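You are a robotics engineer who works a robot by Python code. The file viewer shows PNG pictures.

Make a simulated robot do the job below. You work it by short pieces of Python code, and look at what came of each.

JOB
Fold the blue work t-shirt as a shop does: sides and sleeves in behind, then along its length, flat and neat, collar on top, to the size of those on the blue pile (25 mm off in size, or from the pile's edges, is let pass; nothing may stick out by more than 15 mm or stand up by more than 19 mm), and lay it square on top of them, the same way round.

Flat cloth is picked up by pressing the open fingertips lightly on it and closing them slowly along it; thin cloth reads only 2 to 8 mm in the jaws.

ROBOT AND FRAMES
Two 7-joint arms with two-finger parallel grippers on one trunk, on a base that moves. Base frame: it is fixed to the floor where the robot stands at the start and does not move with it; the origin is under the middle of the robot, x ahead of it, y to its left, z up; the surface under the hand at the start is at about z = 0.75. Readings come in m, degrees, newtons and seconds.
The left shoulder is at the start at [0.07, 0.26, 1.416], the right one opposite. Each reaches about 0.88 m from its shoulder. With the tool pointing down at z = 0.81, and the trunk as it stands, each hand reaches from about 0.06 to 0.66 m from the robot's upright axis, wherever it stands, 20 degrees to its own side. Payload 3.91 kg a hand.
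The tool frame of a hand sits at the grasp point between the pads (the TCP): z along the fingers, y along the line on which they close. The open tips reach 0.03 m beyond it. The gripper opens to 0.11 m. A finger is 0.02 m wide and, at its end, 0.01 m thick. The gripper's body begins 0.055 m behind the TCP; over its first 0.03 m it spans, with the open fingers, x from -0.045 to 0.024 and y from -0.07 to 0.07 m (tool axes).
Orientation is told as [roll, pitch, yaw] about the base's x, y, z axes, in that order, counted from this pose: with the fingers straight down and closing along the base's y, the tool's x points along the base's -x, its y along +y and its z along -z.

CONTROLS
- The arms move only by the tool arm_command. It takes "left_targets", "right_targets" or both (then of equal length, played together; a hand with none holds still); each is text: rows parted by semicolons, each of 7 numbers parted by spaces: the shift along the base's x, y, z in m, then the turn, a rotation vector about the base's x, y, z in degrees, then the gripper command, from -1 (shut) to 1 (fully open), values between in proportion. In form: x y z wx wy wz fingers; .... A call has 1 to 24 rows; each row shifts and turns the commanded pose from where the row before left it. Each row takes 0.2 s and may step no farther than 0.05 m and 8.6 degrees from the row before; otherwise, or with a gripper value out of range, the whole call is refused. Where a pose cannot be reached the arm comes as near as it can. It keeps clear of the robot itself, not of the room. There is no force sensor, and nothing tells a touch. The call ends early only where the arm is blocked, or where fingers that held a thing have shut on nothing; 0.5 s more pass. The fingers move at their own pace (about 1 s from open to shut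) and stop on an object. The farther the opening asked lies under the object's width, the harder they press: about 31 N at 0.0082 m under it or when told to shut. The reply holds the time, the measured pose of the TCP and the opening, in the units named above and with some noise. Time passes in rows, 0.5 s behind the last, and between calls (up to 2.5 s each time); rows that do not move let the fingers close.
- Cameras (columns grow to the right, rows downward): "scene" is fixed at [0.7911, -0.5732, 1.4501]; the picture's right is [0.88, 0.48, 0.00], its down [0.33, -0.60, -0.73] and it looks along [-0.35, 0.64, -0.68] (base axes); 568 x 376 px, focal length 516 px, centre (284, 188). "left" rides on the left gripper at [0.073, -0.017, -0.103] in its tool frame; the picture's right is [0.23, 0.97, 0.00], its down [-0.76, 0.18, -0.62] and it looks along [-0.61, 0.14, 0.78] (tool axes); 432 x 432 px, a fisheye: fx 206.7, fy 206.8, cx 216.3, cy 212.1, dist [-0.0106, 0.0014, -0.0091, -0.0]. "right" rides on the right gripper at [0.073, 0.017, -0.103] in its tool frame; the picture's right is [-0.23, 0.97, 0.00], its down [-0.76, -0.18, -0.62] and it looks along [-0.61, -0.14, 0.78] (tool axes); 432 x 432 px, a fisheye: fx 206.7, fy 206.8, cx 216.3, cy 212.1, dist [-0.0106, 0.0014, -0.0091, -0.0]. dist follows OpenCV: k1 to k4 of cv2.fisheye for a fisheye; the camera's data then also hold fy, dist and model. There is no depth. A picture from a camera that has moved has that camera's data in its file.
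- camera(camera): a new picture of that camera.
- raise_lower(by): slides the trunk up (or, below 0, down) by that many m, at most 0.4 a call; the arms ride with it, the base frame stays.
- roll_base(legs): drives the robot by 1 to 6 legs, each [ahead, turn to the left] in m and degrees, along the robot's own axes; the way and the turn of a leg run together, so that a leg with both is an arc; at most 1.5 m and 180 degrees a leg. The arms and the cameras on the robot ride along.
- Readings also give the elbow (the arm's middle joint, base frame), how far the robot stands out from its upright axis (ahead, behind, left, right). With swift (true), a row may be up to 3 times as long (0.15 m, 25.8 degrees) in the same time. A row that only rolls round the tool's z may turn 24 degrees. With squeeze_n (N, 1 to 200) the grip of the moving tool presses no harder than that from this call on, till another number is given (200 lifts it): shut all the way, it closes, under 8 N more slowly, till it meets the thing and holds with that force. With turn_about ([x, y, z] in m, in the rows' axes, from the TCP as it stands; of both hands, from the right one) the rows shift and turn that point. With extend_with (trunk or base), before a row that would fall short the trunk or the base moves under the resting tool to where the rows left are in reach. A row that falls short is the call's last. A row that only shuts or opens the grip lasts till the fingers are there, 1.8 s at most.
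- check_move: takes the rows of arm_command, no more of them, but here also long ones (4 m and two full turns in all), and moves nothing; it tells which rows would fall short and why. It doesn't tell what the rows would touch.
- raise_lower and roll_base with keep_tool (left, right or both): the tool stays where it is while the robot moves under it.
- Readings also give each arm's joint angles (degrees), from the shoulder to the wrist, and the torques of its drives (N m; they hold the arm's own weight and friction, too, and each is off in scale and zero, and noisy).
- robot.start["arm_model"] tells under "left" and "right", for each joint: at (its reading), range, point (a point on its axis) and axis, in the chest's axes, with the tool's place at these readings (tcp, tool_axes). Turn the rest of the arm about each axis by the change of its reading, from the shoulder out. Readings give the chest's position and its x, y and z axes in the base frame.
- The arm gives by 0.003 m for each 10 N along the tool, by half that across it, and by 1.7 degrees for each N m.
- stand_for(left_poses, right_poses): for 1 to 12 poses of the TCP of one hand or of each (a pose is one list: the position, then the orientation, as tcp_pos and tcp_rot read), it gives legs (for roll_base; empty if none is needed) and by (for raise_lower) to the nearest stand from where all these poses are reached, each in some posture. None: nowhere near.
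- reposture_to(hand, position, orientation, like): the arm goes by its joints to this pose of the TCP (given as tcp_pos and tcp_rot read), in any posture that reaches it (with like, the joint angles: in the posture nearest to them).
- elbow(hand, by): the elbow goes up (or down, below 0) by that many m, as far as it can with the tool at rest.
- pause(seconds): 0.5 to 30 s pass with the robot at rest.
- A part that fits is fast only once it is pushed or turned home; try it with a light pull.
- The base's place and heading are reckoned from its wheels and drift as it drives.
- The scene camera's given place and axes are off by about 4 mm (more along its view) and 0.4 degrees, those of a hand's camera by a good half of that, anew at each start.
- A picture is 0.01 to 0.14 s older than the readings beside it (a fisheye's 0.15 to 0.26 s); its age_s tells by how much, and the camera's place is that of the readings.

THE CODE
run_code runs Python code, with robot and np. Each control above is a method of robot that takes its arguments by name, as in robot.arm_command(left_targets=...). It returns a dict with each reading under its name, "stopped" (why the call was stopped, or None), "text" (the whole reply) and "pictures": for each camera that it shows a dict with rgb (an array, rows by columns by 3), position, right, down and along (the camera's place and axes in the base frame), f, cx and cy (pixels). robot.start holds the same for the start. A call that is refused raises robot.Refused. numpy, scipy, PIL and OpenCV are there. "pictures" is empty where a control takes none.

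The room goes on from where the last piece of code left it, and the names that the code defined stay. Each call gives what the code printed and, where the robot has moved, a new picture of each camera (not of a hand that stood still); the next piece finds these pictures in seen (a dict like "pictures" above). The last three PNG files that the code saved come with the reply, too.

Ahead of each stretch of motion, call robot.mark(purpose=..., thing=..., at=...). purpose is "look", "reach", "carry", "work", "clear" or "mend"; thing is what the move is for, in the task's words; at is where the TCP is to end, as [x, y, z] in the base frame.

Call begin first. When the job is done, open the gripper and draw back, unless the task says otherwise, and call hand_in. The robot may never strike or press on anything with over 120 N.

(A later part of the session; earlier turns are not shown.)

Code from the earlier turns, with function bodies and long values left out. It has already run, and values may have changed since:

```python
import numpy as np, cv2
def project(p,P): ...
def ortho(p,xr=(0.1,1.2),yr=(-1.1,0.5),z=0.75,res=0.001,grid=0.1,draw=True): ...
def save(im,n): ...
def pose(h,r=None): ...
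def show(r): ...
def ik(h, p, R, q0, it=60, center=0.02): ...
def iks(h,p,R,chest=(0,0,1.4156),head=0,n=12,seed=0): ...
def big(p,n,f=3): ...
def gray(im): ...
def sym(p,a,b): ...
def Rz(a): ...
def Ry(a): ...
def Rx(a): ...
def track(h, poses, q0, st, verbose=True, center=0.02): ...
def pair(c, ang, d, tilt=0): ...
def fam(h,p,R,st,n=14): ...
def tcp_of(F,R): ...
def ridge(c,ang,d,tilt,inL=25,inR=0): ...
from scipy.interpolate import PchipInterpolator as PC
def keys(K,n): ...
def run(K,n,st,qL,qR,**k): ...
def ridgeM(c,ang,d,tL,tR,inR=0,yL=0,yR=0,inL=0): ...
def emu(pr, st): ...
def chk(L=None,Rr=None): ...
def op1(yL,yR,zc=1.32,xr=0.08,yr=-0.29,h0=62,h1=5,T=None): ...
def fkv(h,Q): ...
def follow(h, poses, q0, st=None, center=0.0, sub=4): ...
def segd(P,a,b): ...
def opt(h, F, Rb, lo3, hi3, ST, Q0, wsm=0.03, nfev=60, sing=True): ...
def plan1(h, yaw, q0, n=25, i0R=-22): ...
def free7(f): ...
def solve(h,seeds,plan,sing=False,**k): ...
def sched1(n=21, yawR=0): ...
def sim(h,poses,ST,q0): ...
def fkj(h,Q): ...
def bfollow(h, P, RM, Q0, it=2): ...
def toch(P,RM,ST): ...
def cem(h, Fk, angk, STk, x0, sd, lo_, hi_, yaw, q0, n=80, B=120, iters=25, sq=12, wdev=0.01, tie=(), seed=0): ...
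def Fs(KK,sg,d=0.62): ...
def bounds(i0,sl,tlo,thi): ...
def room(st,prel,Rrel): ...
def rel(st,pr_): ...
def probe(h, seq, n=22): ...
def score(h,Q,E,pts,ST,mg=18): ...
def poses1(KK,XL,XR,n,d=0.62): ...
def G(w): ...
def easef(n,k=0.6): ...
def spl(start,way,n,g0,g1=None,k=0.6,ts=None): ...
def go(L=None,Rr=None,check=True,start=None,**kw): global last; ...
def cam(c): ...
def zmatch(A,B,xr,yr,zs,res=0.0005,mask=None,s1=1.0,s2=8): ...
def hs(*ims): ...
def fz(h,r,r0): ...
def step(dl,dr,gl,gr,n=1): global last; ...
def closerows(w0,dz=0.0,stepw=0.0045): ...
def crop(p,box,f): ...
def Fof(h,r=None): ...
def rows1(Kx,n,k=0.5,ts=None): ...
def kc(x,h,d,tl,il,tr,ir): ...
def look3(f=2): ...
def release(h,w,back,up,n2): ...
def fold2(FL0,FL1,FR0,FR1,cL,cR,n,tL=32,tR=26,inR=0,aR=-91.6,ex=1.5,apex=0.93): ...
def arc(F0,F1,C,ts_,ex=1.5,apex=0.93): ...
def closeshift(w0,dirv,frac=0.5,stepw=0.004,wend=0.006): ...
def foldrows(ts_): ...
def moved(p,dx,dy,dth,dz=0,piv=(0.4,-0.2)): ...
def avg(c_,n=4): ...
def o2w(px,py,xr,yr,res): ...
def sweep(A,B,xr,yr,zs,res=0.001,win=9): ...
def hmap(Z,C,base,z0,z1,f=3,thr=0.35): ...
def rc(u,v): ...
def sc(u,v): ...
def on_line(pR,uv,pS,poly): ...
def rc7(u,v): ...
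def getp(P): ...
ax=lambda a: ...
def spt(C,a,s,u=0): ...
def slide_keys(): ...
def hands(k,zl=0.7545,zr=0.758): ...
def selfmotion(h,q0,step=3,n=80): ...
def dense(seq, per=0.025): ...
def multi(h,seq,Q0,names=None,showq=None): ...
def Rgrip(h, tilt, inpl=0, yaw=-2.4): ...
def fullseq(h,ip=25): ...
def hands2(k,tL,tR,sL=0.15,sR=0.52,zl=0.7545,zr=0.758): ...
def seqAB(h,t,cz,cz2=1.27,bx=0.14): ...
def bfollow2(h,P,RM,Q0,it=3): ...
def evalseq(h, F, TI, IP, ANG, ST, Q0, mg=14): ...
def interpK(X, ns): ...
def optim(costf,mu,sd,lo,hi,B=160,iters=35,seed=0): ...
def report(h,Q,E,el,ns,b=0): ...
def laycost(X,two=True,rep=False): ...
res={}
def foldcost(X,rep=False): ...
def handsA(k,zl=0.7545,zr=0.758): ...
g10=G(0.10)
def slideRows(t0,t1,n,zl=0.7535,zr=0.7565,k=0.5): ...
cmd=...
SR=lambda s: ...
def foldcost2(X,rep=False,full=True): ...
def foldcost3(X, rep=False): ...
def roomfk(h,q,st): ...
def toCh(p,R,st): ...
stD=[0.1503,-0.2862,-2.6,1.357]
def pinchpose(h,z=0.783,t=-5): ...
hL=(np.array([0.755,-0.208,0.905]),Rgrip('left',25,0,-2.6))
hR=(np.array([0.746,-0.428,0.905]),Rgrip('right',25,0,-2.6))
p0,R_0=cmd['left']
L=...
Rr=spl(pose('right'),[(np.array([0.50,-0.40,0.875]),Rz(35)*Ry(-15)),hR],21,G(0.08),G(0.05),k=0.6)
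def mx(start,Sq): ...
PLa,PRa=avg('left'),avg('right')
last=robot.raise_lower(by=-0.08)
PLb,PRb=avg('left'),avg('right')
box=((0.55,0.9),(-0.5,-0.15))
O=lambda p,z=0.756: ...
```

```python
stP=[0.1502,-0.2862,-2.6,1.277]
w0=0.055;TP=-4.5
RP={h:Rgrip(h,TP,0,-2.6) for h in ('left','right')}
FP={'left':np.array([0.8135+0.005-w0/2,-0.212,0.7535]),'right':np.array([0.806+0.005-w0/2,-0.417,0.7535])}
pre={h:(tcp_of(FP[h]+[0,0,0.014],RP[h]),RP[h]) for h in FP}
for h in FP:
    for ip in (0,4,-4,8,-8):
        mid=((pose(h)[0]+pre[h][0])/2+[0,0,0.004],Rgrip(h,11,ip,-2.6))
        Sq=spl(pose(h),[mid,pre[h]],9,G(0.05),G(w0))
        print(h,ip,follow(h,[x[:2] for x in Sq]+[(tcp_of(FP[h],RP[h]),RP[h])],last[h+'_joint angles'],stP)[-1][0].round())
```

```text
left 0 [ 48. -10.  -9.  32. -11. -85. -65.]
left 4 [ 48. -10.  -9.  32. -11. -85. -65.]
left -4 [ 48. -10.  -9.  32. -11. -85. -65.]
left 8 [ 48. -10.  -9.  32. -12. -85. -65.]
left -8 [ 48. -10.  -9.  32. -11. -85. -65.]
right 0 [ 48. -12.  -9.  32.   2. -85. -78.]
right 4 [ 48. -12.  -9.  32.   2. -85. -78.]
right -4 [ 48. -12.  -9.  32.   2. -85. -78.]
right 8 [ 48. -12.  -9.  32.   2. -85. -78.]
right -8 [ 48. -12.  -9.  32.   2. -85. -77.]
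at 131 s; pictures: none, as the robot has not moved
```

```python
def foldcost4(X,rep=False,q0=None):
    B=len(X);dist,turn,c2,xp=X[:,:4].T;o=np.ones(B);c1=1.277*o
    S1=np.stack([0.15*o,-0.286*o,-2.6*o,c1],1);hm=np.radians(-2.6+turn/2)
    S2=np.stack([0.15-dist*np.cos(hm),-0.286-dist*np.sin(hm),-2.6+turn,c1],1);S3=S2.copy();S3[:,3]=c2 if useTrunk else c1
    ns=[5,7,10,3,8,8,8,6];ST=interpK(np.array([S1,S1,S1,S2,S3,S3,S3,S3,S3]),ns);tot=200*np.maximum(0,0.30-dist)
    for i,h in enumerate(('left','right')):
        v=X[:,4+9*i:13+9*i];yy=lambda x:-0.293-(x-0.152)*0.045+(0.110,-0.095)[i]
        zp=0.753+0.9*(0.768-xp)
        F=interpK(np.array([np.stack([x*o,yy(x)*o,z*o],1) for x,z in ((0.768,0.753),(0.718,0.798),(xp,zp),(xp,zp),(xp,zp),(0.46,1.04),(0.31,0.91),(0.175,0.772),(0.175,0.755))]),ns)
        TI=interpK(np.array([-4.5*o,v[:,7],v[:,0],v[:,0],v[:,0],v[:,1],v[:,2],v[:,3],90*o]),ns);IP=interpK(np.array([0*o,v[:,8],v[:,5],v[:,5],v[:,5],v[:,5]/2,v[:,6],v[:,6],v[:,4]]),ns)
        c,Q,E,el=evalseq(h,F,TI,IP,np.full_like(TI,-2.6),ST,np.tile(Q0s[h],(B,1)));tot=tot+c+0.15*(v[:,5]**2+v[:,6]**2+v[:,8]**2)+0.02*np.maximum(0,(42,30)[i]-v[:,4])**2+0.05*np.maximum(0,v[:,0]-45)**2+0.05*np.maximum(0,60-v[:,3])**2+0.05*np.maximum(0,v[:,1]-65)**2+0.05*np.maximum(0,v[:,7]-25)**2
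        if rep: print(h,'tilts',v[0,[7,0,1,2,3]].round(),'inplane',v[0,[8,5,6,4]].round(),'cost',c.round(1));report(h,Q,E,el,ns)
    if rep: print('stands',S1[0].round(3),S3[0].round(3),'xp',xp,'legs',-dist,turn)
    return tot
Q0s={'left':np.array([43,-9,-11,42,-11,-89,-64.]),'right':np.array([43,-11,-10,42,2,-89,-78.])};useTrunk=False
mu=np.r_[0.34,-4,1.32,0.61,[35,66,80,78,30,3,0,15,0],[35,66,80,78,15,-3,0,15,0]]
sd_=np.r_[0.03,4,0.03,0.03,[8,8,8,8,10,4,3,8,4]*2]
lo_=np.r_[0.2,-30,1.15,0.5,[10,10,30,40,0,-12,-12,-10,-12]*2];hi_=np.r_[0.5,10,1.43,0.70,[70,95,95,88,60,12,12,40,12]*2]
rf=optim(foldcost4,mu,sd_,lo_,hi_,iters=35);print(rf[0]);foldcost4(rf[1][None],True);res['f4']=rf
```

```text
48.99213655132797
left tilts [29. 38. 72. 85. 82.] inplane [-1.  7.  1. 46.] cost [14.1]
   l 0 [ 41 -10  -9  45 -12 -92 -64] m 13 e 0 el [ 0.5  -0.11  1.02]
   l 1 [ 20   8 -38  96  -7 -85 -45] m 13 e 0 el [0.39 0.   0.93]
   l 2 [ 13  19 -46 133  -8 -97 -34] m 11 e 0 el [0.34 0.07 0.93]
   l 3 [ 57  -9 -10  34  -3 -53 -76] m 11 e 1 el [ 0.16 -0.09  1.1 ]
   l 4 [ 57  -9 -10  34  -3 -53 -76] m 13 e 1 el [ 0.16 -0.09  1.1 ]
   l 5 [ 35   9 -49 102  40 -61 -82] m 13 e 1 el [0.07 0.02 0.98]
   l 6 [ 12  14 -67 104  64 -22 -88] m 19 e 0 el [-0.07  0.05  0.91]
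   l 7 [ -4  13 -73  88  69  -3 -75] m 14 e 0 el [-0.18  0.05  0.9 ]
   l 8 [ 12  34 -85  80  41  24 -51] m 14 e 0 el [-0.09  0.17  0.95]
right tilts [27. 37. 71. 85. 88.] inplane [ 1. -5. -0. 14.] cost [13.8]
   r 0 [ 43 -11 -10  41   3 -90 -77] m 11 e 0 el [ 0.49 -0.48  1.03]
   r 1 [ 21   5 -38  93  11 -86 -63] m 11 e 1 el [ 0.36 -0.57  0.93]
   r 2 [  23   23  -59  131   10 -100  -38] m 13 e 0 el [ 0.35 -0.68  0.95]
   r 3 [ 59 -11  -5  31   6 -53 -85] m 12 e 2 el [ 0.16 -0.47  1.11]
   r 4 [ 59 -11  -5  31   6 -53 -85] m 12 e 2 el [ 0.16 -0.47  1.11]
   r 5 [ 30   3 -40 102  44 -58 -96] m 12 e 2 el [ 0.04 -0.54  0.96]
   r 6 [  5   9 -54 104  57 -19 -93] m 26 e 0 el [-0.12 -0.57  0.9 ]
   r 7 [-10   8 -59  83  62  11 -76] m 21 e 0 el [-0.22 -0.56  0.9 ]
   r 8 [ -9  -7 -51  64  72  20 -70] m 12 e 0 el [-0.21 -0.46  0.91]
stands [ 0.15  -0.286 -2.6    1.277] [-0.238 -0.273 -1.336  1.277] xp [0.59808187] legs [-0.38834573] [1.2639454]
at 131 s; pictures: none, as the robot has not moved
```

```python
mv={}
for h in FP:
    mid=((pose(h)[0]+pre[h][0])/2+[0,0,0.004],Rgrip(h,11,0,-2.6));mv[h]=spl(pose(h),[mid,pre[h]],8,G(0.05),G(w0))
r=go(mv['left'],mv['right'])
PLc,PRc=avg('left'),avg('right')
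def drawfingers(p,h,z=0.756):
    im=cv2.resize(p['rgb'],None,fx=3,fy=3,interpolation=cv2.INTER_CUBIC);P,R=pose(h);w=last[h+'_opening']
    for sy in (1,-1):
        c=[P+R.apply([sx*0.01,sy*(w/2+t),-0.03]) for sx,t in ((1,0),(-1,0),(-1,0.01),(1,0.01))]
        for zz,col in ((None,(0,255,0)),(z,(255,0,0))):
            cc=np.array(c)
            if zz: cc[:,2]=zz
            u,v=project(p,cc);cv2.polylines(im,[np.c_[u*3+1,v*3+1].round().astype(np.int32)],True,col,1)
    return im
save(hs(drawfingers(PLc,'left')[250:800,300:1050],drawfingers(PRc,'right')[250:800,250:1000]),'c.png')
```

```text
stopped None
  clock 133.3
  left_tcp_pos [0.7934, -0.2119, 0.7962]
  left_tcp_rot [-4.6, 0.3, -92.6]
  left_opening 0.0548
  left_elbow [0.521, -0.114, 1.046]
  left_joint angles [47.0, -10.2, -8.6, 36.6, -12.4, -88.9, -64.3]
  right_tcp_pos [0.7858, -0.4171, 0.7972]
  right_tcp_rot [4.3, -0.1, 87.6]
  right_opening 0.0554
  right_elbow [0.5009, -0.481, 1.045]
  right_joint angles [46.5, -11.6, -9.3, 37.5, 1.7, -89.2, -77.1]
  chest position [0.1505, -0.2863, 1.277]
  robot x, y, heading [0.1494, -0.2841, -2.6]
  stands out [0.71, 0.28, 0.33, 0.33]
   left off by mm [ 0.   0.2 -1.2] deg 0.3
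   right off by mm [-0.1  0.  -0.2] deg 0.3
at 133 s; pictures: scene, right, left, c.png
```

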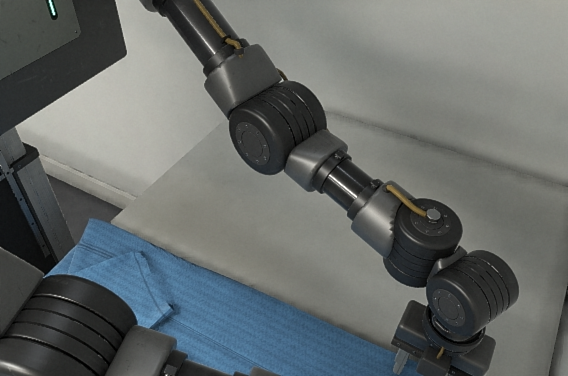

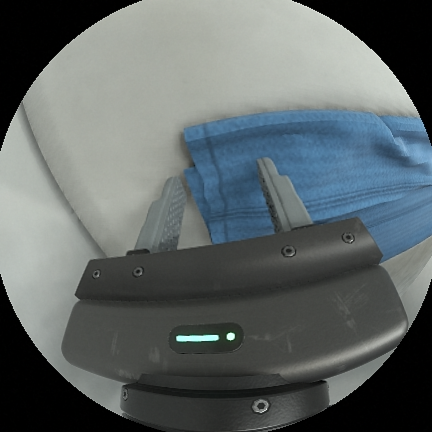

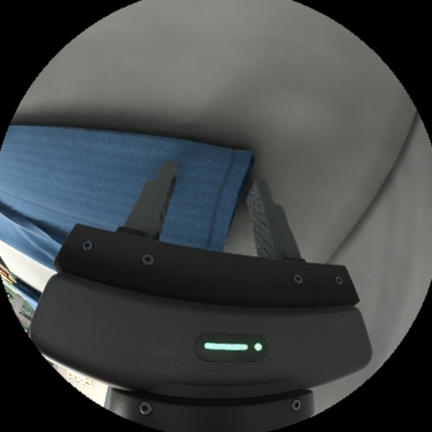

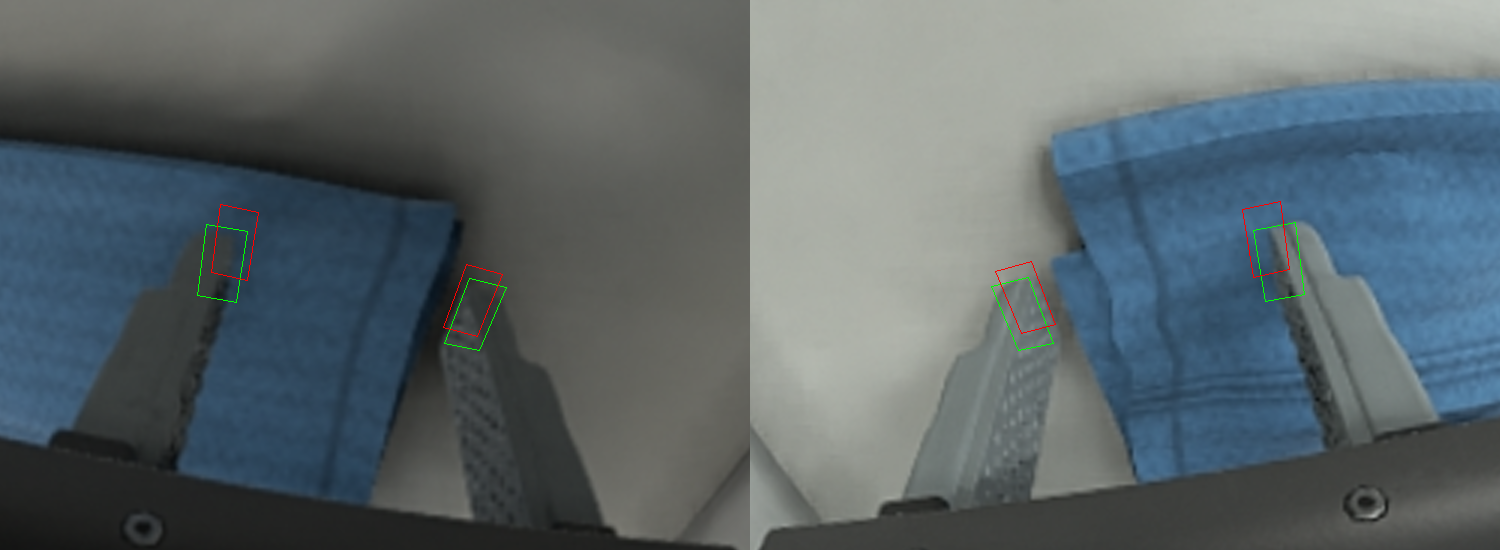

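```python
r0=last
last=robot.arm_command(left_targets='; '.join([f'0 0 {d} 0 0 0 {G(w0):.3f}' for d in (-0.007,-0.005,-0.003)]),right_targets='; '.join([f'0 0 {d} 0 0 0 {G(w0):.3f}' for d in (-0.007,-0.005,-0.0035)]))
print(Fof('left'),Fof('right'),fz('left',last,r0),fz('right',last,r0))
PLd,PRd=cam('left'),cam('right')
dv=Rz(-2.6).apply(Ry(-TP).apply([-1,0,0]));print(dv)
ok=fz('left',last,r0)[0]<15 and fz('right',last,r0)[0]<15
if ok:
    rows=closeshift(w0,dv,0.5,0.004,0.009)
    last=robot.arm_command(left_targets=rows,right_targets=rows);show(last)
    print(Fof('left'),Fof('right'),fz('left',last,r0),fz('right',last,r0))
PLe,PRe=avg('left'),avg('right')
save(np.vstack([hs(crop(PLd,(100,90,350,270),3),crop(PRd,(80,90,330,270),3)),hs(crop(PLe,(100,90,350,270),3),crop(PRe,(80,90,330,270),3))]),'c.png')
```

```text
[ 0.7913079  -0.21153914  0.75298883] [ 0.78295261 -0.41660581  0.75228445] (2.4001156257187817, array([-1.6,  0.6,  0.2, -0.1, -0.2, -0. ,  0. ])) (1.7294103357428308, array([-0.9,  0.1,  0.1, -0.6, -0. ,  0.1,  0. ]))
[-0.99589108  0.04522315  0.0784591 ]
stopped None
  clock 137.2
  left_tcp_pos [0.7706, -0.2107, 0.7846]
  left_tcp_rot [-4.4, 0.2, -92.7]
  left_opening 0.0086
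  left_elbow [0.497, -0.11, 1.017]
  left_joint angles [41.1, -9.7, -8.9, 45.6, -14.1, -92.1, -62.9]
  right_tcp_pos [0.7628, -0.4155, 0.7842]
  right_tcp_rot [4.6, 0.0, 87.6]
  right_opening 0.0066
  right_elbow [0.478, -0.483, 1.018]
  right_joint angles [41.0, -11.1, -10.8, 45.3, 1.6, -92.0, -76.4]
  chest position [0.15, -0.2862, 1.2771]
  robot x, y, heading [0.1495, -0.2841, -2.6]
  stands out [0.68, 0.28, 0.33, 0.33]
[ 0.7683059  -0.21048729  0.7546886 ] [ 0.76039614 -0.41539925  0.75429663] (5.0000330381932105, array([-3. ,  0.5, -0. , -1. , -0.2, -0.2,  0. ])) (3.3715056654228, array([-1.9, -0.4,  0.3, -1.2, -0. ,  0. ,  0. ]))
at 137 s; pictures: scene, right, left, c.png
```

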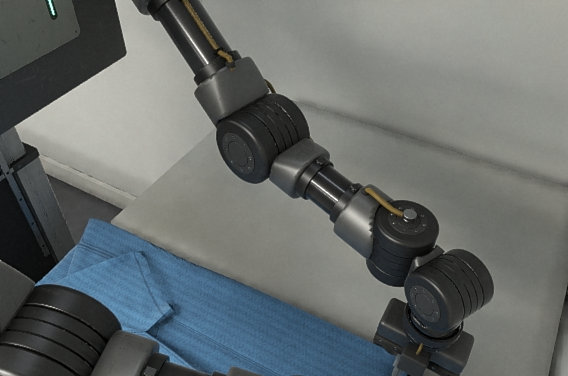

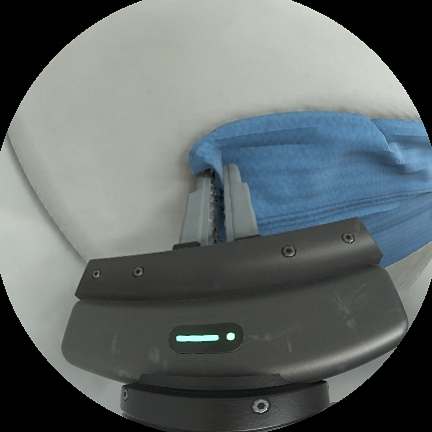

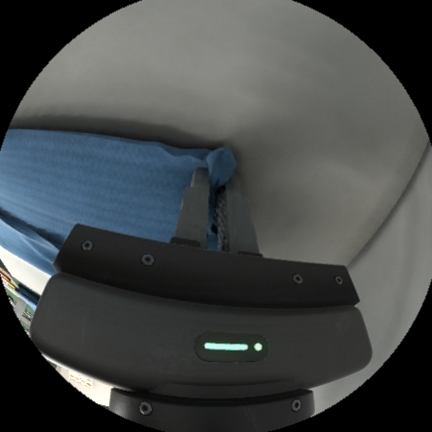

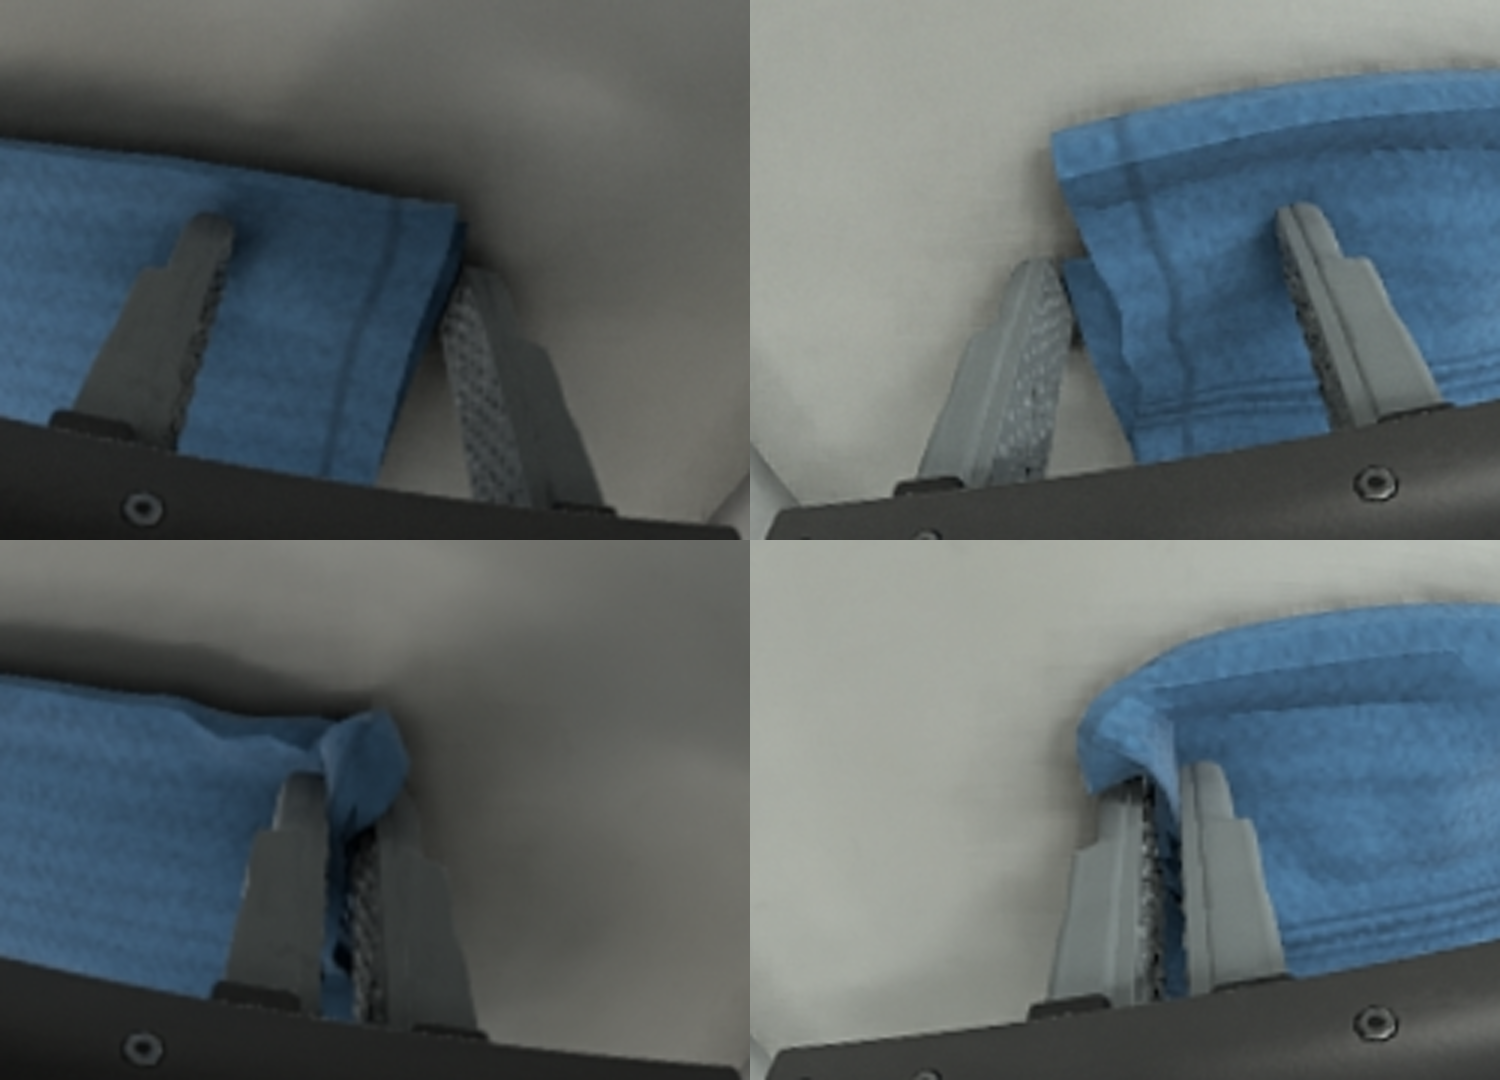

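```python
e1=np.r_[ax(-2.6),0];e2=np.r_[ax(87.4),0];ez=np.array([0,0,1.])
F0={'left':np.array([0.7683,-0.2105,0.7535]),'right':np.array([0.7604,-0.4154,0.7535])}
def fpose(h,d,hh,t,ip=0,du=0):
    R=Rgrip(h,t,ip,-2.6);return (tcp_of(F0[h]-d*e1+hh*ez+du*e2,R),R)
def frows(h,Kx,n,k=0.5,ts=None,g=-1):
    Kx=np.array(Kx,float);ts=np.arange(len(Kx)) if ts is None else np.array(ts,float)
    return [(*fpose(h,*r),g) for r in PC(ts,Kx)(easef(n,k)*ts[-1])]
robot.mark(purpose='work',thing='blue work t-shirt',at=[0.16,-0.185,0.78])
KL=[[0,0,-4.5,0],[0.012,0.014,3,0],[0.05,0.048,26,0],[0.165,0.15,38,7]];KR=[[0,0,-4.5,0],[0.012,0.014,3,0],[0.05,0.048,26,0],[0.165,0.15,38,-5]]
ts=[0,0.15,0.45,1]
L=frows('left',KL,16,ts=ts);Rr=frows('right',KR,16,ts=ts)
cmd={h:fpose(h,0,0,-4.5) for h in F0}
print(mx(cmd['left'],L))
for h,Sq in (('left',L),('right',Rr)): o=sim(h,[x[:2] for x in Sq[3::4]],stP,last[h+'_joint angles'])
r=go(L,Rr,start=cmd)
S=avg('scene');big(S,'s.png',2)
```

```text
(np.float64(0.02), np.float64(6.6))
l [ 0.75 -0.21  0.8 ] -2 [ 29  -7 -14  70 -16 -94 -59] err 0 margin 16 el [ 0.44 -0.09  0.97] rel [ 0.28  0.21 -0.31]
l [ 0.7  -0.21  0.84] -2 [ 19   7 -33  99 -12 -88 -45] err 0 margin 27 el [ 0.38 -0.01  0.93] rel [ 0.22  0.29 -0.35]
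l [ 0.64 -0.2   0.88] -2 [ 16  17 -43 118 -10 -91 -34] err 0 margin 24 el [0.36 0.05 0.93] rel [ 0.19  0.35 -0.35]
l [ 0.59 -0.2   0.93] -2 [ 11  17 -42 132  -9 -96 -37] err 0 margin 12 el [0.33 0.06 0.92] rel [ 0.16  0.35 -0.36]
r [ 0.74 -0.41  0.8 ] -2 [ 29  -8 -18  70   3 -94 -74] err 0 margin 15 el [ 0.42 -0.5   0.97] rel [ 0.28 -0.2  -0.31]
r [ 0.69 -0.41  0.84] -2 [ 19   6 -38  98   9 -87 -61] err 0 margin 28 el [ 0.35 -0.58  0.93] rel [ 0.22 -0.28 -0.35]
r [ 0.63 -0.41  0.88] -2 [ 22  20 -57 118  13 -91 -44] err 0 margin 24 el [ 0.36 -0.66  0.95] rel [ 0.22 -0.37 -0.33]
r [ 0.58 -0.41  0.93] -2 [ 26  26 -65 131  10 -98 -33] err 0 margin 13 el [ 0.37 -0.7   0.96] rel [ 0.24 -0.4  -0.31]
stopped None
  clock 140.8
  left_tcp_pos [0.5856, -0.1988, 0.9271]
  left_tcp_rot [38.1, -5.1, -96.7]
  left_opening 0.0079
  left_elbow [0.342, 0.069, 0.928]
  left_joint angles [13.3, 19.2, -45.6, 131.9, -6.0, -96.6, -36.0]
  right_tcp_pos [0.5771, -0.41, 0.9269]
  right_tcp_rot [-38.1, -3.9, 90.4]
  right_opening 0.0063
  right_elbow [0.376, -0.701, 0.972]
  right_joint angles [27.9, 26.6, -67.8, 131.2, 12.9, -98.4, -32.4]
  chest position [0.1507, -0.2863, 1.2773]
  robot x, y, heading [0.1494, -0.2841, -2.6]
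  stands out [0.46, 0.28, 0.44, 0.48]
   left off by mm [ 0.3 -0.3  0.1] deg 0.5
   right off by mm [ 0.  -0.3 -0.2] deg 0.1
at 141 s; pictures: scene, right, left, s.png
```

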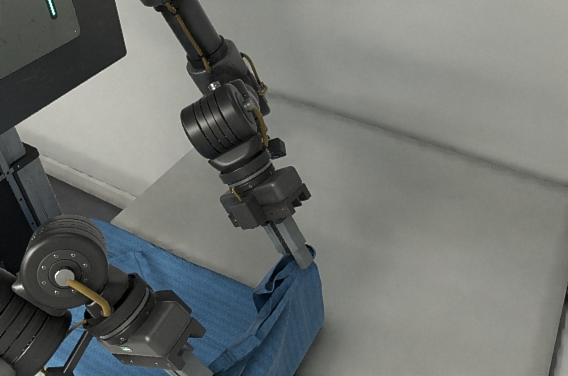

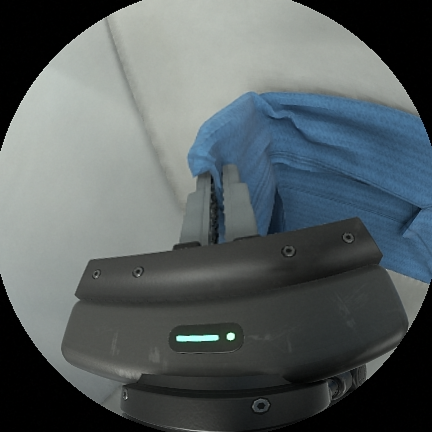

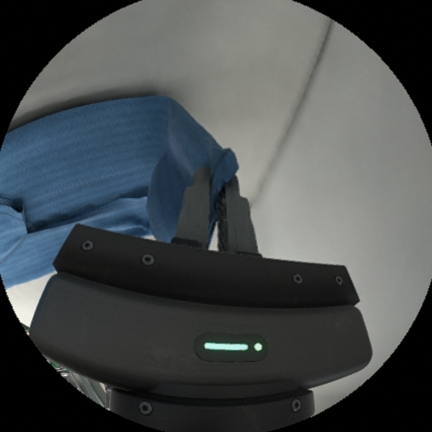

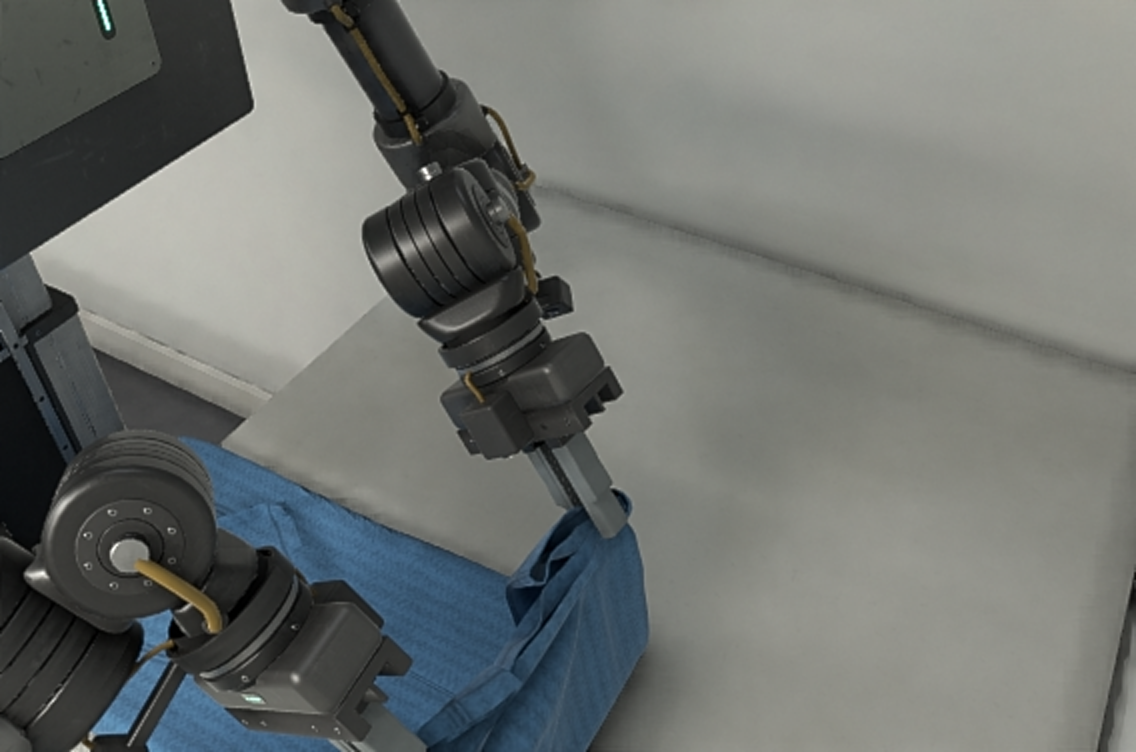

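```python
S=avg('scene',8);PL,PR=avg('left'),avg('right')
save(crop(S,(190,230,350,376),7),'c.png')
save(hs(crop(PL,(0,80,260,300),3),crop(PR,(172,80,432,300),3)),'h.png')
```

```text
at 141 s; pictures: c.png, h.png
```

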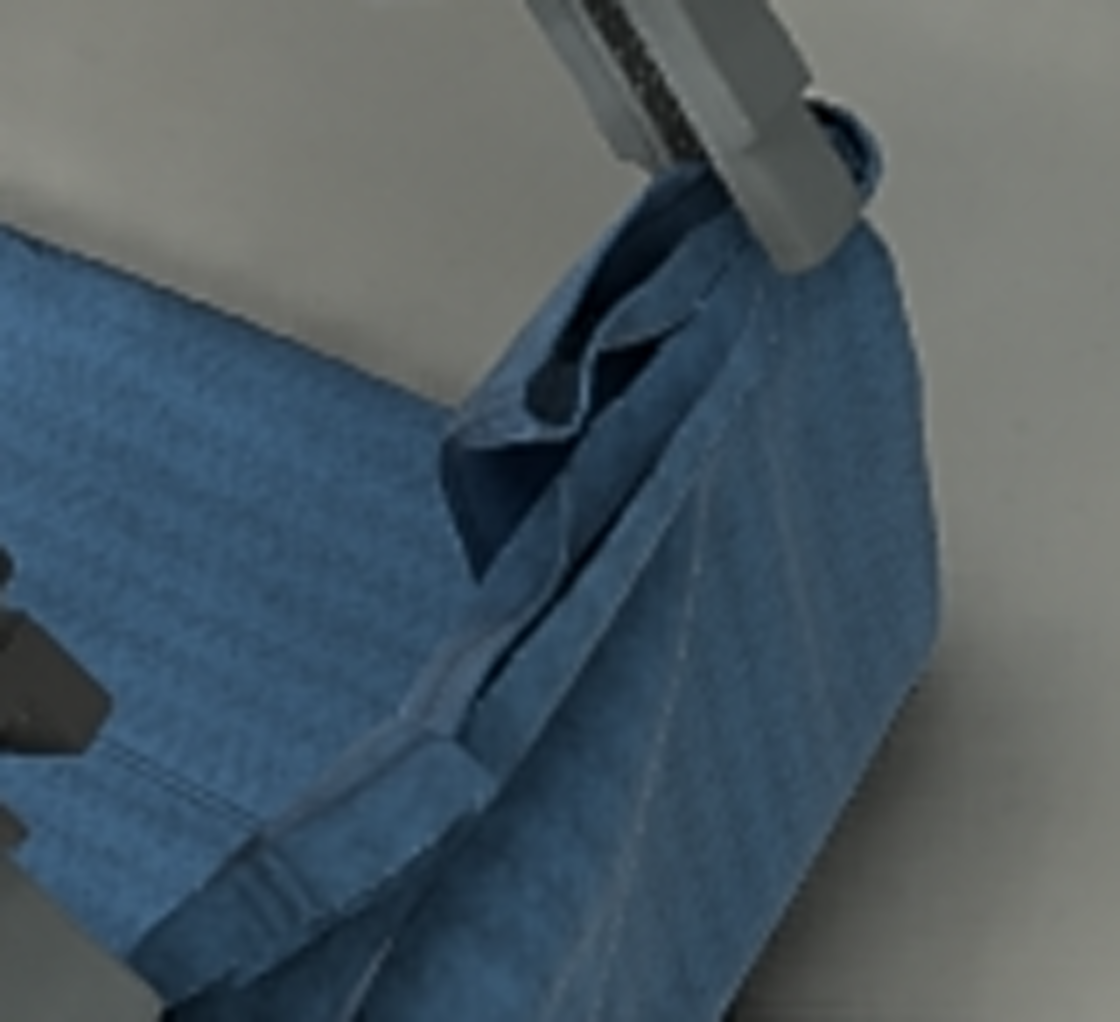

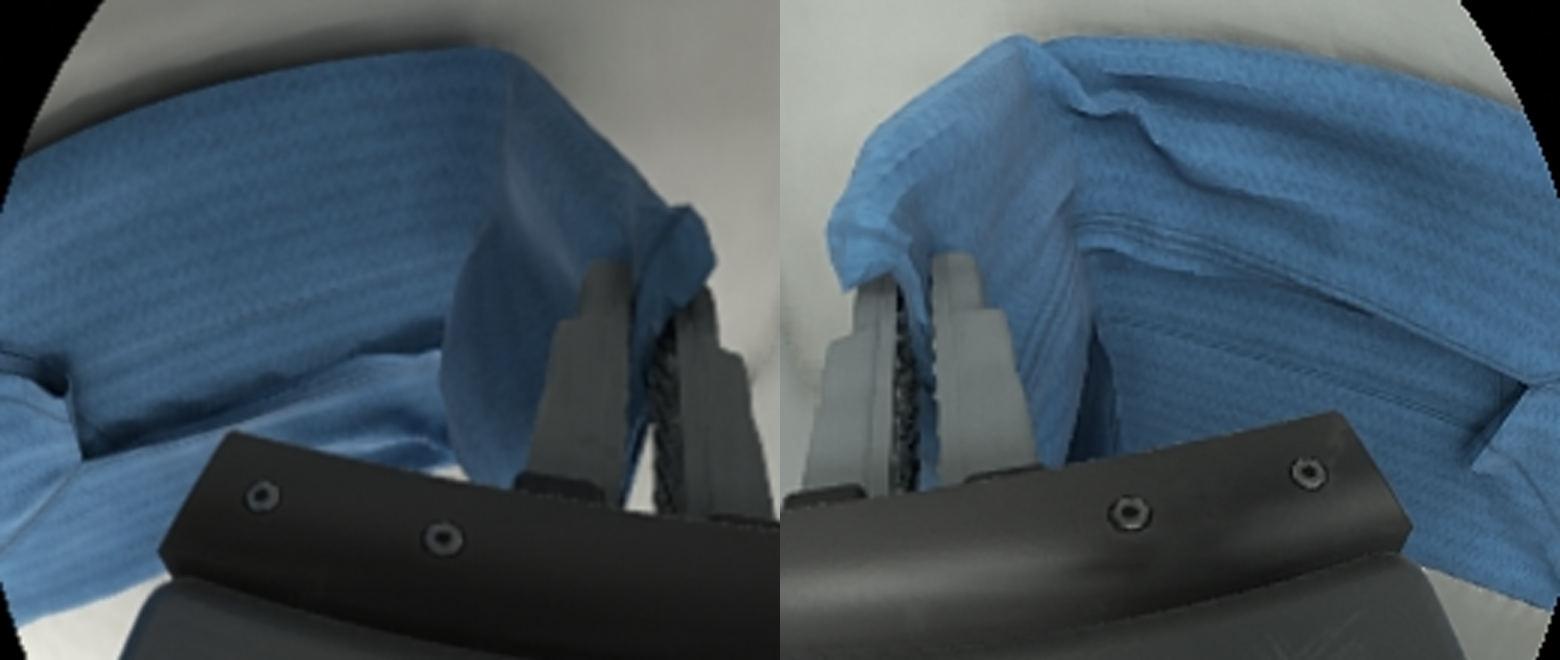

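```python
sd_=np.r_[0.02,6,0.04,6,0.04,[12,12,8,10,5],[10]*7,[12,12,8,3,5],[10]*7]
for ipR in (0,12,24):
    lo_=np.r_[0.03,-70,1.1,-70,1.1,[-50,-50,-60,-10,-15],[-200]*7,[-50,-50,-60,ipR,-15],[-200]*7];hi_=np.r_[0.15,-10,1.43,-10,1.43,[70,70,-10,50,15],[200]*7,[70,70,-10,ipR,15],[200]*7]
    mu=res['dd'][1].copy();mu[20]=ipR
    r1=optim(laycost,mu,sd_,lo_,hi_,iters=35);print('ipR',ipR,round(r1[0]));laycost(r1[1][None],True,True);res['lay%d'%ipR]=r1
```

```text
ipR 0 229
left tilts [-12.  -7. -38.] inplane [47.  1.] cost [9.9]
   l 0 [ 31   3 -73 123  -8 -90  66] m 21 e 0 el [ 0.48 -0.44  1.11]
   l 1 [  47   24 -106  109   14  -60   75] m 21 e 0 el [ 0.62 -0.43  1.18]
   l 2 [ 53  -7 -91  94 -33 -47  88] m 16 e 0 el [ 0.54 -0.32  1.12]
   l 3 [ 49 -10 -90  30 -29  26  77] m 12 e 0 el [ 0.51 -0.33  1.11]
right tilts [ 23.  21. -14.] inplane [ 0. 15.] cost [82.7]
   r 0 [  28  -11   11  108    2 -112 -159] m 2 e 0 el [ 0.07 -0.64  1.12]
   r 1 [  31  -15    4   69    3  -82 -152] m 2 e 0 el [ 0.11 -0.63  1.13]
   r 2 [  19   -1   39  113    8 -112 -161] m 3 e 0 el [ 0.19 -0.65  1.  ]
   r 3 [  50    8   -3   23    4  -85 -126] m 3 e 2 el [ 0.3  -0.76  1.12]
stands [  0.132  -0.305 -64.568   1.43 ] [  0.132  -0.305 -29.486   1.345]
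ipR 12 108
left tilts [-17. -34. -39.] inplane [46.  1.] cost [5.1]
   l 0 [ 21  -8 -60 116 -34 -84  72] m 14 e 0 el [ 0.42 -0.39  1.09]
   l 1 [ 16  14 -48  99 -32 -34  71] m 14 e 0 el [ 0.53 -0.28  1.08]
   l 2 [ 32  -8 -56  89 -55 -36  82] m 15 e 0 el [ 0.48 -0.29  1.02]
   l 3 [ 43  -9 -57  33 -49   5  52] m 13 e 0 el [ 0.52 -0.33  1.07]
right tilts [ 24.  25. -25.] inplane [12. 15.] cost [20.9]
   r 0 [  18   -7   16  123    3 -105 -158] m 9 e 0 el [ 0.08 -0.61  1.08]
   r 1 [  18   -9    5   89    3  -77 -148] m 9 e 0 el [ 0.1  -0.6   1.08]
   r 2 [  14   -4   36  122    7 -102 -158] m 12 e 0 el [ 0.18 -0.61  0.97]
   r 3 [  49    8  -21   26   -3  -91 -113] m 10 e 2 el [ 0.31 -0.75  1.1 ]
stands [  0.15   -0.305 -56.653   1.43 ] [  0.15   -0.305 -30.865   1.329]
ipR 24 68
left tilts [-32. -37. -39.] inplane [44.  3.] cost [3.7]
   l 0 [ 61  -5 -95 111 -32 -53 131] m 18 e 0 el [ 0.56 -0.46  1.24]
   l 1 [  52   13 -104   91   -6  -19  104] m 18 e 0 el [ 0.63 -0.36  1.19]
   l 2 [  63   -2 -100   92  -22  -16  115] m 20 e 0 el [ 0.61 -0.33  1.15]
   l 3 [  55   -5 -107   46  -16   23   99] m 18 e 0 el [ 0.57 -0.33  1.11]
right tilts [ 23.  24. -30.] inplane [24.  8.] cost [14.8]
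   r 0 [   8    7   13  131   21 -103 -159] m 11 e 0 el [ 0.02 -0.63  1.06]
   r 1 [   9   -2    2   99   18  -72 -150] m 11 e 0 el [ 0.08 -0.59  1.06]
   r 2 [   3   11   12  124   26  -94 -148] m 20 e 0 el [ 0.07 -0.66  0.96]
   r 3 [  48    6  -36   28    5  -92 -114] m 11 e 2 el [ 0.31 -0.74  1.09]
stands [  0.15   -0.305 -47.392   1.429] [  0.15   -0.305 -31.08    1.328]
at 141 s; pictures: none, as the robot has not moved
```

```python
def foldcost5(X,rep=False):
    B=len(X);dist,turn,c2=X[:,:3].T;o=np.ones(B);c1=1.277*o
    S1=np.stack([0.15*o,-0.286*o,-2.6*o,c1],1);hm=np.radians(-2.6+turn/2)
    S2=np.stack([0.15-dist*np.cos(hm),-0.286-dist*np.sin(hm),-2.6+turn,c1],1);S3=S2.copy();S3[:,3]=c2
    ns=[12,8,8,8,8,5,10];ST=interpK(np.array([S1,S2,S2,S2,S2,S2,S2,S3]),ns);tot=0
    for i,h in enumerate(('left','right')):
        v=X[:,3+8*i:11+8*i];yy=lambda x:-0.293-(x-0.152)*0.045+(0.110,-0.095)[i]
        F=interpK(np.array([np.stack([x*o,yy(x)*o,z*o],1) for x,z in ((0.6,0.903),(0.6,0.903),(0.46,1.04),(0.31,0.91),(0.175,0.772),(0.175,0.755),(0.24,0.87),(0.33,1.13))]),ns)
        ip0=(7,-5)[i]
        TI=interpK(np.array([38*o,38*o,v[:,0],v[:,1],v[:,2],90*o,v[:,3],v[:,4]]),ns);IP=interpK(np.array([ip0*o,ip0*o,v[:,5],v[:,6],v[:,6],v[:,7],v[:,7],v[:,7]]),ns)
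        c,Q,E,el=evalseq(h,F,TI,IP,np.full_like(TI,-2.6),ST,np.tile(last[h+'_joint angles'],(B,1)));tot=tot+c+0.15*(v[:,5]**2+v[:,6]**2)+0.2*np.maximum(0,(40,28)[i]-v[:,7])**2+0.05*np.maximum(0,60-v[:,2])**2+0.05*np.maximum(0,v[:,0]-65)**2+0.02*np.maximum(0,v[:,4]-50)**2
        if rep: print(h,'tilts',v[0,:5].round(),'inplane',v[0,5:].round(),'cost',c.round(1));report(h,Q,E,el,ns)
    if rep: print('stands',S2[0].round(3),S3[0].round(3),'legs',-dist,turn)
    return tot
mu=np.r_[0.33,-10,1.41,[66,80,78,75,60,3,0,40],[66,80,78,75,60,-3,0,24]]
sd_=np.r_[0.03,4,0.02,[8,8,8,8,10,4,3,6]*2]
lo_=np.r_[0.2,-30,1.277,[10,30,40,30,0,-12,-12,0]*2];hi_=np.r_[0.5,10,1.43,[95,95,88,100,100,12,12,55]*2]
rf=optim(foldcost5,mu,sd_,lo_,hi_,iters=35);print(rf[0]);foldcost5(rf[1][None],True);res['f5']=rf
```

```text
75.29541425572259
left tilts [73. 88. 76. 71. 49.] inplane [ 4.  2. 44.] cost [10.9]
   l 0 [ 13  19 -46 132  -6 -96 -36] m 11 e 0 el [0.34 0.07 0.93]
   l 1 [ 53  -8  -9  41  -3 -57 -76] m 11 e 0 el [ 0.17 -0.09  1.08]
   l 2 [ 34  12 -51 105  47 -61 -85] m 15 e 0 el [0.08 0.03 0.98]
   l 3 [ 11  15 -69 103  68 -18 -87] m 15 e 0 el [-0.06  0.05  0.91]
   l 4 [ -4  15 -74  95  72 -11 -79] m 12 e 0 el [-0.16  0.06  0.9 ]
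   l 5 [ 10  34 -86  82  46  22 -52] m 12 e 0 el [-0.08  0.17  0.95]
   l 6 [ 26  47 -84 113  26 -12 -39] m 30 e 0 el [-0.01  0.24  1.03]
   l 7 [ 57  50 -79 117 -17 -22  13] m 25 e 0 el [0.1  0.25 1.29]
right tilts [69. 86. 80. 93. 78.] inplane [-1.  0. 17.] cost [18.]
   r 0 [ 27  26 -67 130  14 -98 -34] m 13 e 0 el [ 0.37 -0.7   0.97]
   r 1 [ 60 -13  -4  27   7 -49 -87] m 10 e 1 el [ 0.16 -0.47  1.11]
   r 2 [  31    0  -39  101   46  -59 -100] m 10 e 3 el [ 0.04 -0.52  0.96]
   r 3 [  4   8 -54 103  54 -16 -93] m 22 e 0 el [-0.13 -0.56  0.9 ]
   r 4 [-11   9 -58  91  58   1 -82] m 26 e 0 el [-0.24 -0.56  0.9 ]
   r 5 [ -9 -10 -49  63  71  22 -71] m 12 e 0 el [-0.21 -0.44  0.91]
   r 6 [ -4  -4 -55  88  71   8 -90] m 12 e 0 el [-0.18 -0.48  0.9 ]
   r 7 [   9  -12  -47  106   74  -22 -124] m 10 e 0 el [-0.09 -0.43  1.07]
stands [-0.233 -0.265 -3.536  1.277] [-0.233 -0.265 -3.536  1.429] legs [-0.38329296] [-0.93577552]
at 141 s; pictures: none, as the robot has not moved
```

```python
def pickcost(X,st,ips,rep=False):
    B=len(X);o=np.ones(B);S2=np.tile(st,(B,1)).astype(float);S3=S2.copy();S3[:,3]=1.43
    ns=[6,10];ST=interpK(np.array([S2,S2,S3]),ns);tot=0
    for i,h in enumerate(('left','right')):
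        v=X[:,9*i:9+9*i];y=(-0.19,-0.395)[i]
        F=interpK(np.array([np.stack([x*o,y*o,z*o],1) for x,z in ((0.175,0.755),(0.24,0.87),(0.33,1.13))]),ns)
        TI=interpK(np.array([90*o,v[:,0],v[:,1]]),ns);IP=np.full_like(TI,ips[i])
        c,Q,E,el=evalseq(h,F,TI,IP,np.full_like(TI,-2.6),ST,v[:,2:]);tot=tot+c+0.02*np.maximum(0,v[:,1]-50)**2
        if rep: print(h,'tilts',v[0,:2].round(),'cost',c.round(1));report(h,Q,E,el,ns)
    return tot
for st in ([-0.22,-0.27,-2.6,1.277],[-0.22,-0.27,-18,1.277],[-0.22,-0.19,-2.6,1.277],[-0.22,-0.19,-15,1.277],[-0.2,-0.19,-28,1.277],[-0.2,-0.13,-20,1.277]):
    mu=np.r_[75,55,[5,30,-70,82,40,22,-60],85,70,[-9,-5,-45,70,60,22,-70]]
    r1=optim(lambda X:pickcost(X,st,(42,30)),mu,np.array([8,10]+[8]*7+[8,10]+[8]*7),np.array(([20,0]+[-200]*7)*2),np.array(([100,100]+[200]*7)*2),B=100,iters=18)
    print(st,round(r1[0]));pickcost(r1[1][None],st,(42,30),True)
```

```text
[-0.22, -0.27, -2.6, 1.277] 416
left tilts [75. 56.] cost [6.3]
   l 0 [ -1  31 -65  85  29  26 -64] m 54 e 0 el [-0.13  0.16  0.94]
   l 1 [  8  42 -62 114  16  -9 -51] m 30 e 0 el [-0.07  0.22  0.98]
   l 2 [ 38  47 -59 120 -21 -29  -2] m 22 e 0 el [0.06 0.24 1.22]
right tilts [89. 88.] cost [379.]
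   r 0 [ -7 -23 -35  50  79  32 -65] m 0 e 0 el [-0.17 -0.37  0.93]
   r 1 [ -5 -15 -49  82  79  12 -94] m 0 e 0 el [-0.16 -0.41  0.92]
   r 2 [   8  -19  -46   91   78    1 -112] m 4 e 0 el [-0.08 -0.39  1.09]
[-0.22, -0.27, -18, 1.277] 510
left tilts [77. 59.] cost [6.8]
   l 0 [  1  37 -90  83  69  17 -49] m 14 e 0 el [-0.    0.15  0.96]
   l 1 [ 13  55 -91 118  56  -7 -52] m 14 e 0 el [0.07 0.21 1.04]
   l 2 [ 42  70 -86 131  18 -30 -11] m 12 e 0 el [0.14 0.25 1.31]
right tilts [83. 89.] cost [471.4]
   r 0 [ -3 -28 -41  35  75  36 -63] m -4 e 0 el [-0.17 -0.35  0.95]
   r 1 [  1 -19 -62  74  78   2 -96] m -4 e 0 el [-0.17 -0.4   0.93]
   r 2 [  13  -25  -58   75   76   -2 -103] m -1 e 0 el [-0.09 -0.39  1.11]
[-0.22, -0.19, -2.6, 1.277] 57
left tilts [76. 58.] cost [6.4]
   l 0 [ -2  21 -62  83  24  22 -72] m 44 e 0 el [-0.13  0.18  0.91]
   l 1 [  6  29 -58 111  13 -14 -60] m 33 e 0 el [-0.08  0.22  0.94]
   l 2 [ 34  32 -54 118 -24 -39  -9] m 25 e 0 el [0.07 0.24 1.17]
right tilts [94. 79.] cost [32.8]
   r 0 [-12 -11 -36  67  72  24 -71] m 11 e 0 el [-0.21 -0.36  0.91]
   r 1 [ -7  -7 -43  90  72  13 -90] m 11 e 0 el [-0.18 -0.39  0.9 ]
   r 2 [   7  -13  -38  107   75  -13 -127] m 9 e 0 el [-0.09 -0.35  1.07]
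[-0.22, -0.19, -15, 1.277] 57
left tilts [76. 58.] cost [7.]
   l 0 [-15  22 -46  88  23  25 -76] m 44 e 0 el [-0.12  0.18  0.92]
   l 1 [-10  31 -42 117  15 -13 -65] m 26 e 0 el [-0.08  0.22  0.94]
   l 2 [ 20  43 -41 128 -18 -42 -11] m 16 e 0 el [0.09 0.25 1.17]
right tilts [96. 88.] cost [20.7]
   r 0 [ -6 -12 -47  59  72  22 -69] m 11 e 0 el [-0.21 -0.36  0.91]
   r 1 [ -1  -9 -53  79  72  12 -85] m 11 e 0 el [-0.19 -0.38  0.91]
   r 2 [  11  -14  -50   91   71   -9 -110] m 8 e 0 el [-0.1  -0.37  1.08]
[-0.2, -0.19, -28, 1.277] 108
left tilts [95. 80.] cost [7.4]
   l 0 [-12  29 -72  86  64  20 -61] m 20 e 0 el [0.   0.17 0.94]
   l 1 [ -6  41 -72 110  61  10 -73] m 20 e 0 el [0.07 0.22 0.97]
   l 2 [  7  56 -66 134  50 -24 -61] m 10 e 0 el [0.16 0.25 1.2 ]
right tilts [91. 88.] cost [53.2]
   r 0 [ -3 -13 -61  51  72  19 -66] m 9 e 0 el [-0.21 -0.35  0.91]
   r 1 [  3 -10 -67  76  72   3 -87] m 9 e 0 el [-0.19 -0.38  0.91]
   r 2 [  14  -18  -63   82   71  -11 -103] m 4 e 0 el [-0.1  -0.37  1.09]
[-0.2, -0.13, -20, 1.277] 30
left tilts [78. 61.] cost [6.3]
   l 0 [-18  15 -45  87  24  25 -82] m 37 e 0 el [-0.11  0.19  0.92]
   l 1 [-15  22 -41 117  19 -13 -76] m 26 e 0 el [-0.07  0.23  0.92]
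   l 2 [ 11  34 -38 131  -5 -50 -32] m 13 e 0 el [0.1  0.25 1.12]
right tilts [94. 79.] cost [5.]
   r 0 [ -7  -4 -51  66  68  17 -70] m 15 e 0 el [-0.23 -0.35  0.9 ]
   r 1 [ -1  -2 -55  87  68   5 -87] m 15 e 0 el [-0.2  -0.37  0.9 ]
   r 2 [  13  -11  -50  100   71  -22 -120] m 11 e 0 el [-0.1  -0.34  1.08]
at 141 s; pictures: none, as the robot has not moved
```

```python
def legpath(S,dist,turn,n):
    out=[]
    for k in range(1,n+1):
        t=k/n;hm=np.radians(S[:,2]+turn*t/2);ch=dist*t*np.sinc(np.radians(turn*t/2)/np.pi)
        out.append(np.stack([S[:,0]+ch*np.cos(hm),S[:,1]+ch*np.sin(hm),S[:,2]+turn*t,S[:,3]],1))
    return out
def foldcost6(X,rep=False):
    B=len(X);dist,t1,t2=X[:,:3].T;o=np.ones(B)
    S1=np.stack([0.15*o,-0.286*o,-2.6*o,1.277*o],1);a=legpath(S1,-dist/2,t1,7);b=legpath(a[-1],-dist/2,t2,7);S2=b[-1];S3=S2.copy();S3[:,3]=1.43
    ns=[14,8,8,8,8,5,10];ST=np.concatenate([np.array([S1]+a+b[:-1]),interpK(np.array([S2,S2,S2,S2,S2,S2,S3]),ns[1:])]);tot=0.01*(t1**2+t2**2)
    for i,h in enumerate(('left','right')):
        v=X[:,3+8*i:11+8*i];yy=lambda x:-0.293-(x-0.152)*0.045+(0.110,-0.095)[i]
        F=interpK(np.array([np.stack([x*o,yy(x)*o,z*o],1) for x,z in ((0.6,0.903),(0.6,0.903),(0.46,1.04),(0.31,0.91),(0.175,0.772),(0.175,0.755),(0.24,0.87),(0.33,1.13))]),ns)
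        ip0=(7,-5)[i]
        TI=interpK(np.array([38*o,38*o,v[:,0],v[:,1],v[:,2],90*o,v[:,3],v[:,4]]),ns);IP=interpK(np.array([ip0*o,ip0*o,v[:,5],v[:,6],v[:,6],v[:,7],v[:,7],v[:,7]]),ns)
        c,Q,E,el=evalseq(h,F,TI,IP,np.full_like(TI,-2.6),ST,np.tile(last[h+'_joint angles'],(B,1)));tot=tot+c+0.15*(v[:,5]**2+v[:,6]**2)+0.3*np.maximum(0,(40,28)[i]-v[:,7])**2+0.05*np.maximum(0,60-v[:,2])**2+0.05*np.maximum(0,v[:,0]-65)**2+0.01*np.maximum(0,v[:,4]-50)**2
        if rep: print(h,'tilts',v[0,:5].round(),'inplane',v[0,5:].round(),'cost',c.round(1));report(h,Q,E,el,ns)
    if rep: print('stands',S2[0].round(3),'legs',-dist/2,t1,t2)
    return tot
mu=np.r_[0.35,-20,18,[66,80,78,75,60,3,0,40],[66,80,78,85,70,0,0,26]]
sd_=np.r_[0.02,4,4,[8,8,8,8,10,4,3,6]*2]
lo_=np.r_[0.2,-40,-10,[10,30,40,30,0,-12,-12,0]*2];hi_=np.r_[0.5,10,40,[95,95,88,100,100,12,12,55]*2]
rf=optim(foldcost6,mu,sd_,lo_,hi_,iters=35);print(rf[0]);foldcost6(rf[1][None],True);res['f6']=rf
```

```text
58.60909588913663
left tilts [75. 92. 77. 81. 54.] inplane [ 6.  3. 41.] cost [11.1]
   l 0 [ 13  19 -46 132  -6 -96 -36] m 11 e 0 el [0.34 0.07 0.93]
   l 1 [ 57 -11 -12  33   0 -52 -74] m 11 e 1 el [ 0.17 -0.07  1.1 ]
   l 2 [ 34   7 -53 101  47 -56 -86] m 11 e 2 el [0.08 0.04 0.98]
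   l 3 [ 12  10 -70  96  67 -12 -85] m 16 e 0 el [-0.06  0.06  0.91]
   l 4 [ -3  10 -74  90  71  -9 -80] m 13 e 0 el [-0.16  0.07  0.9 ]
   l 5 [  9  28 -85  81  47  17 -56] m 13 e 0 el [-0.08  0.18  0.93]
   l 6 [ 21  38 -83 109  36 -10 -54] m 35 e 0 el [-0.02  0.23  0.98]
   l 7 [ 53  43 -78 118 -13 -34   6] m 25 e 0 el [0.11 0.25 1.26]
right tilts [68. 82. 79. 96. 79.] inplane [-0.  1. 23.] cost [18.1]
   r 0 [ 27  26 -67 130  14 -98 -34] m 13 e 0 el [ 0.37 -0.7   0.97]
   r 1 [ 59  -9  -2  30   4 -51 -89] m 9 e 0 el [ 0.16 -0.45  1.11]
   r 2 [ 31   4 -35 103  39 -64 -96] m 13 e 1 el [ 0.03 -0.51  0.96]
   r 3 [  3  12 -49 108  50 -23 -92] m 26 e 0 el [-0.15 -0.55  0.9 ]
   r 4 [-13  13 -54  95  54  -1 -81] m 30 e 0 el [-0.25 -0.55  0.91]
   r 5 [-10 -10 -43  64  71  23 -71] m 12 e 0 el [-0.22 -0.4   0.91]
   r 6 [ -4  -5 -49  86  71  13 -87] m 12 e 0 el [-0.19 -0.43  0.9 ]
   r 7 [   9  -12  -43  105   74  -19 -125] m 10 e 0 el [-0.09 -0.39  1.07]
stands [-0.234 -0.223 -3.813  1.277] legs [-0.1952033] [-12.91618307] [11.70314379]
at 141 s; pictures: none, as the robot has not moved
```

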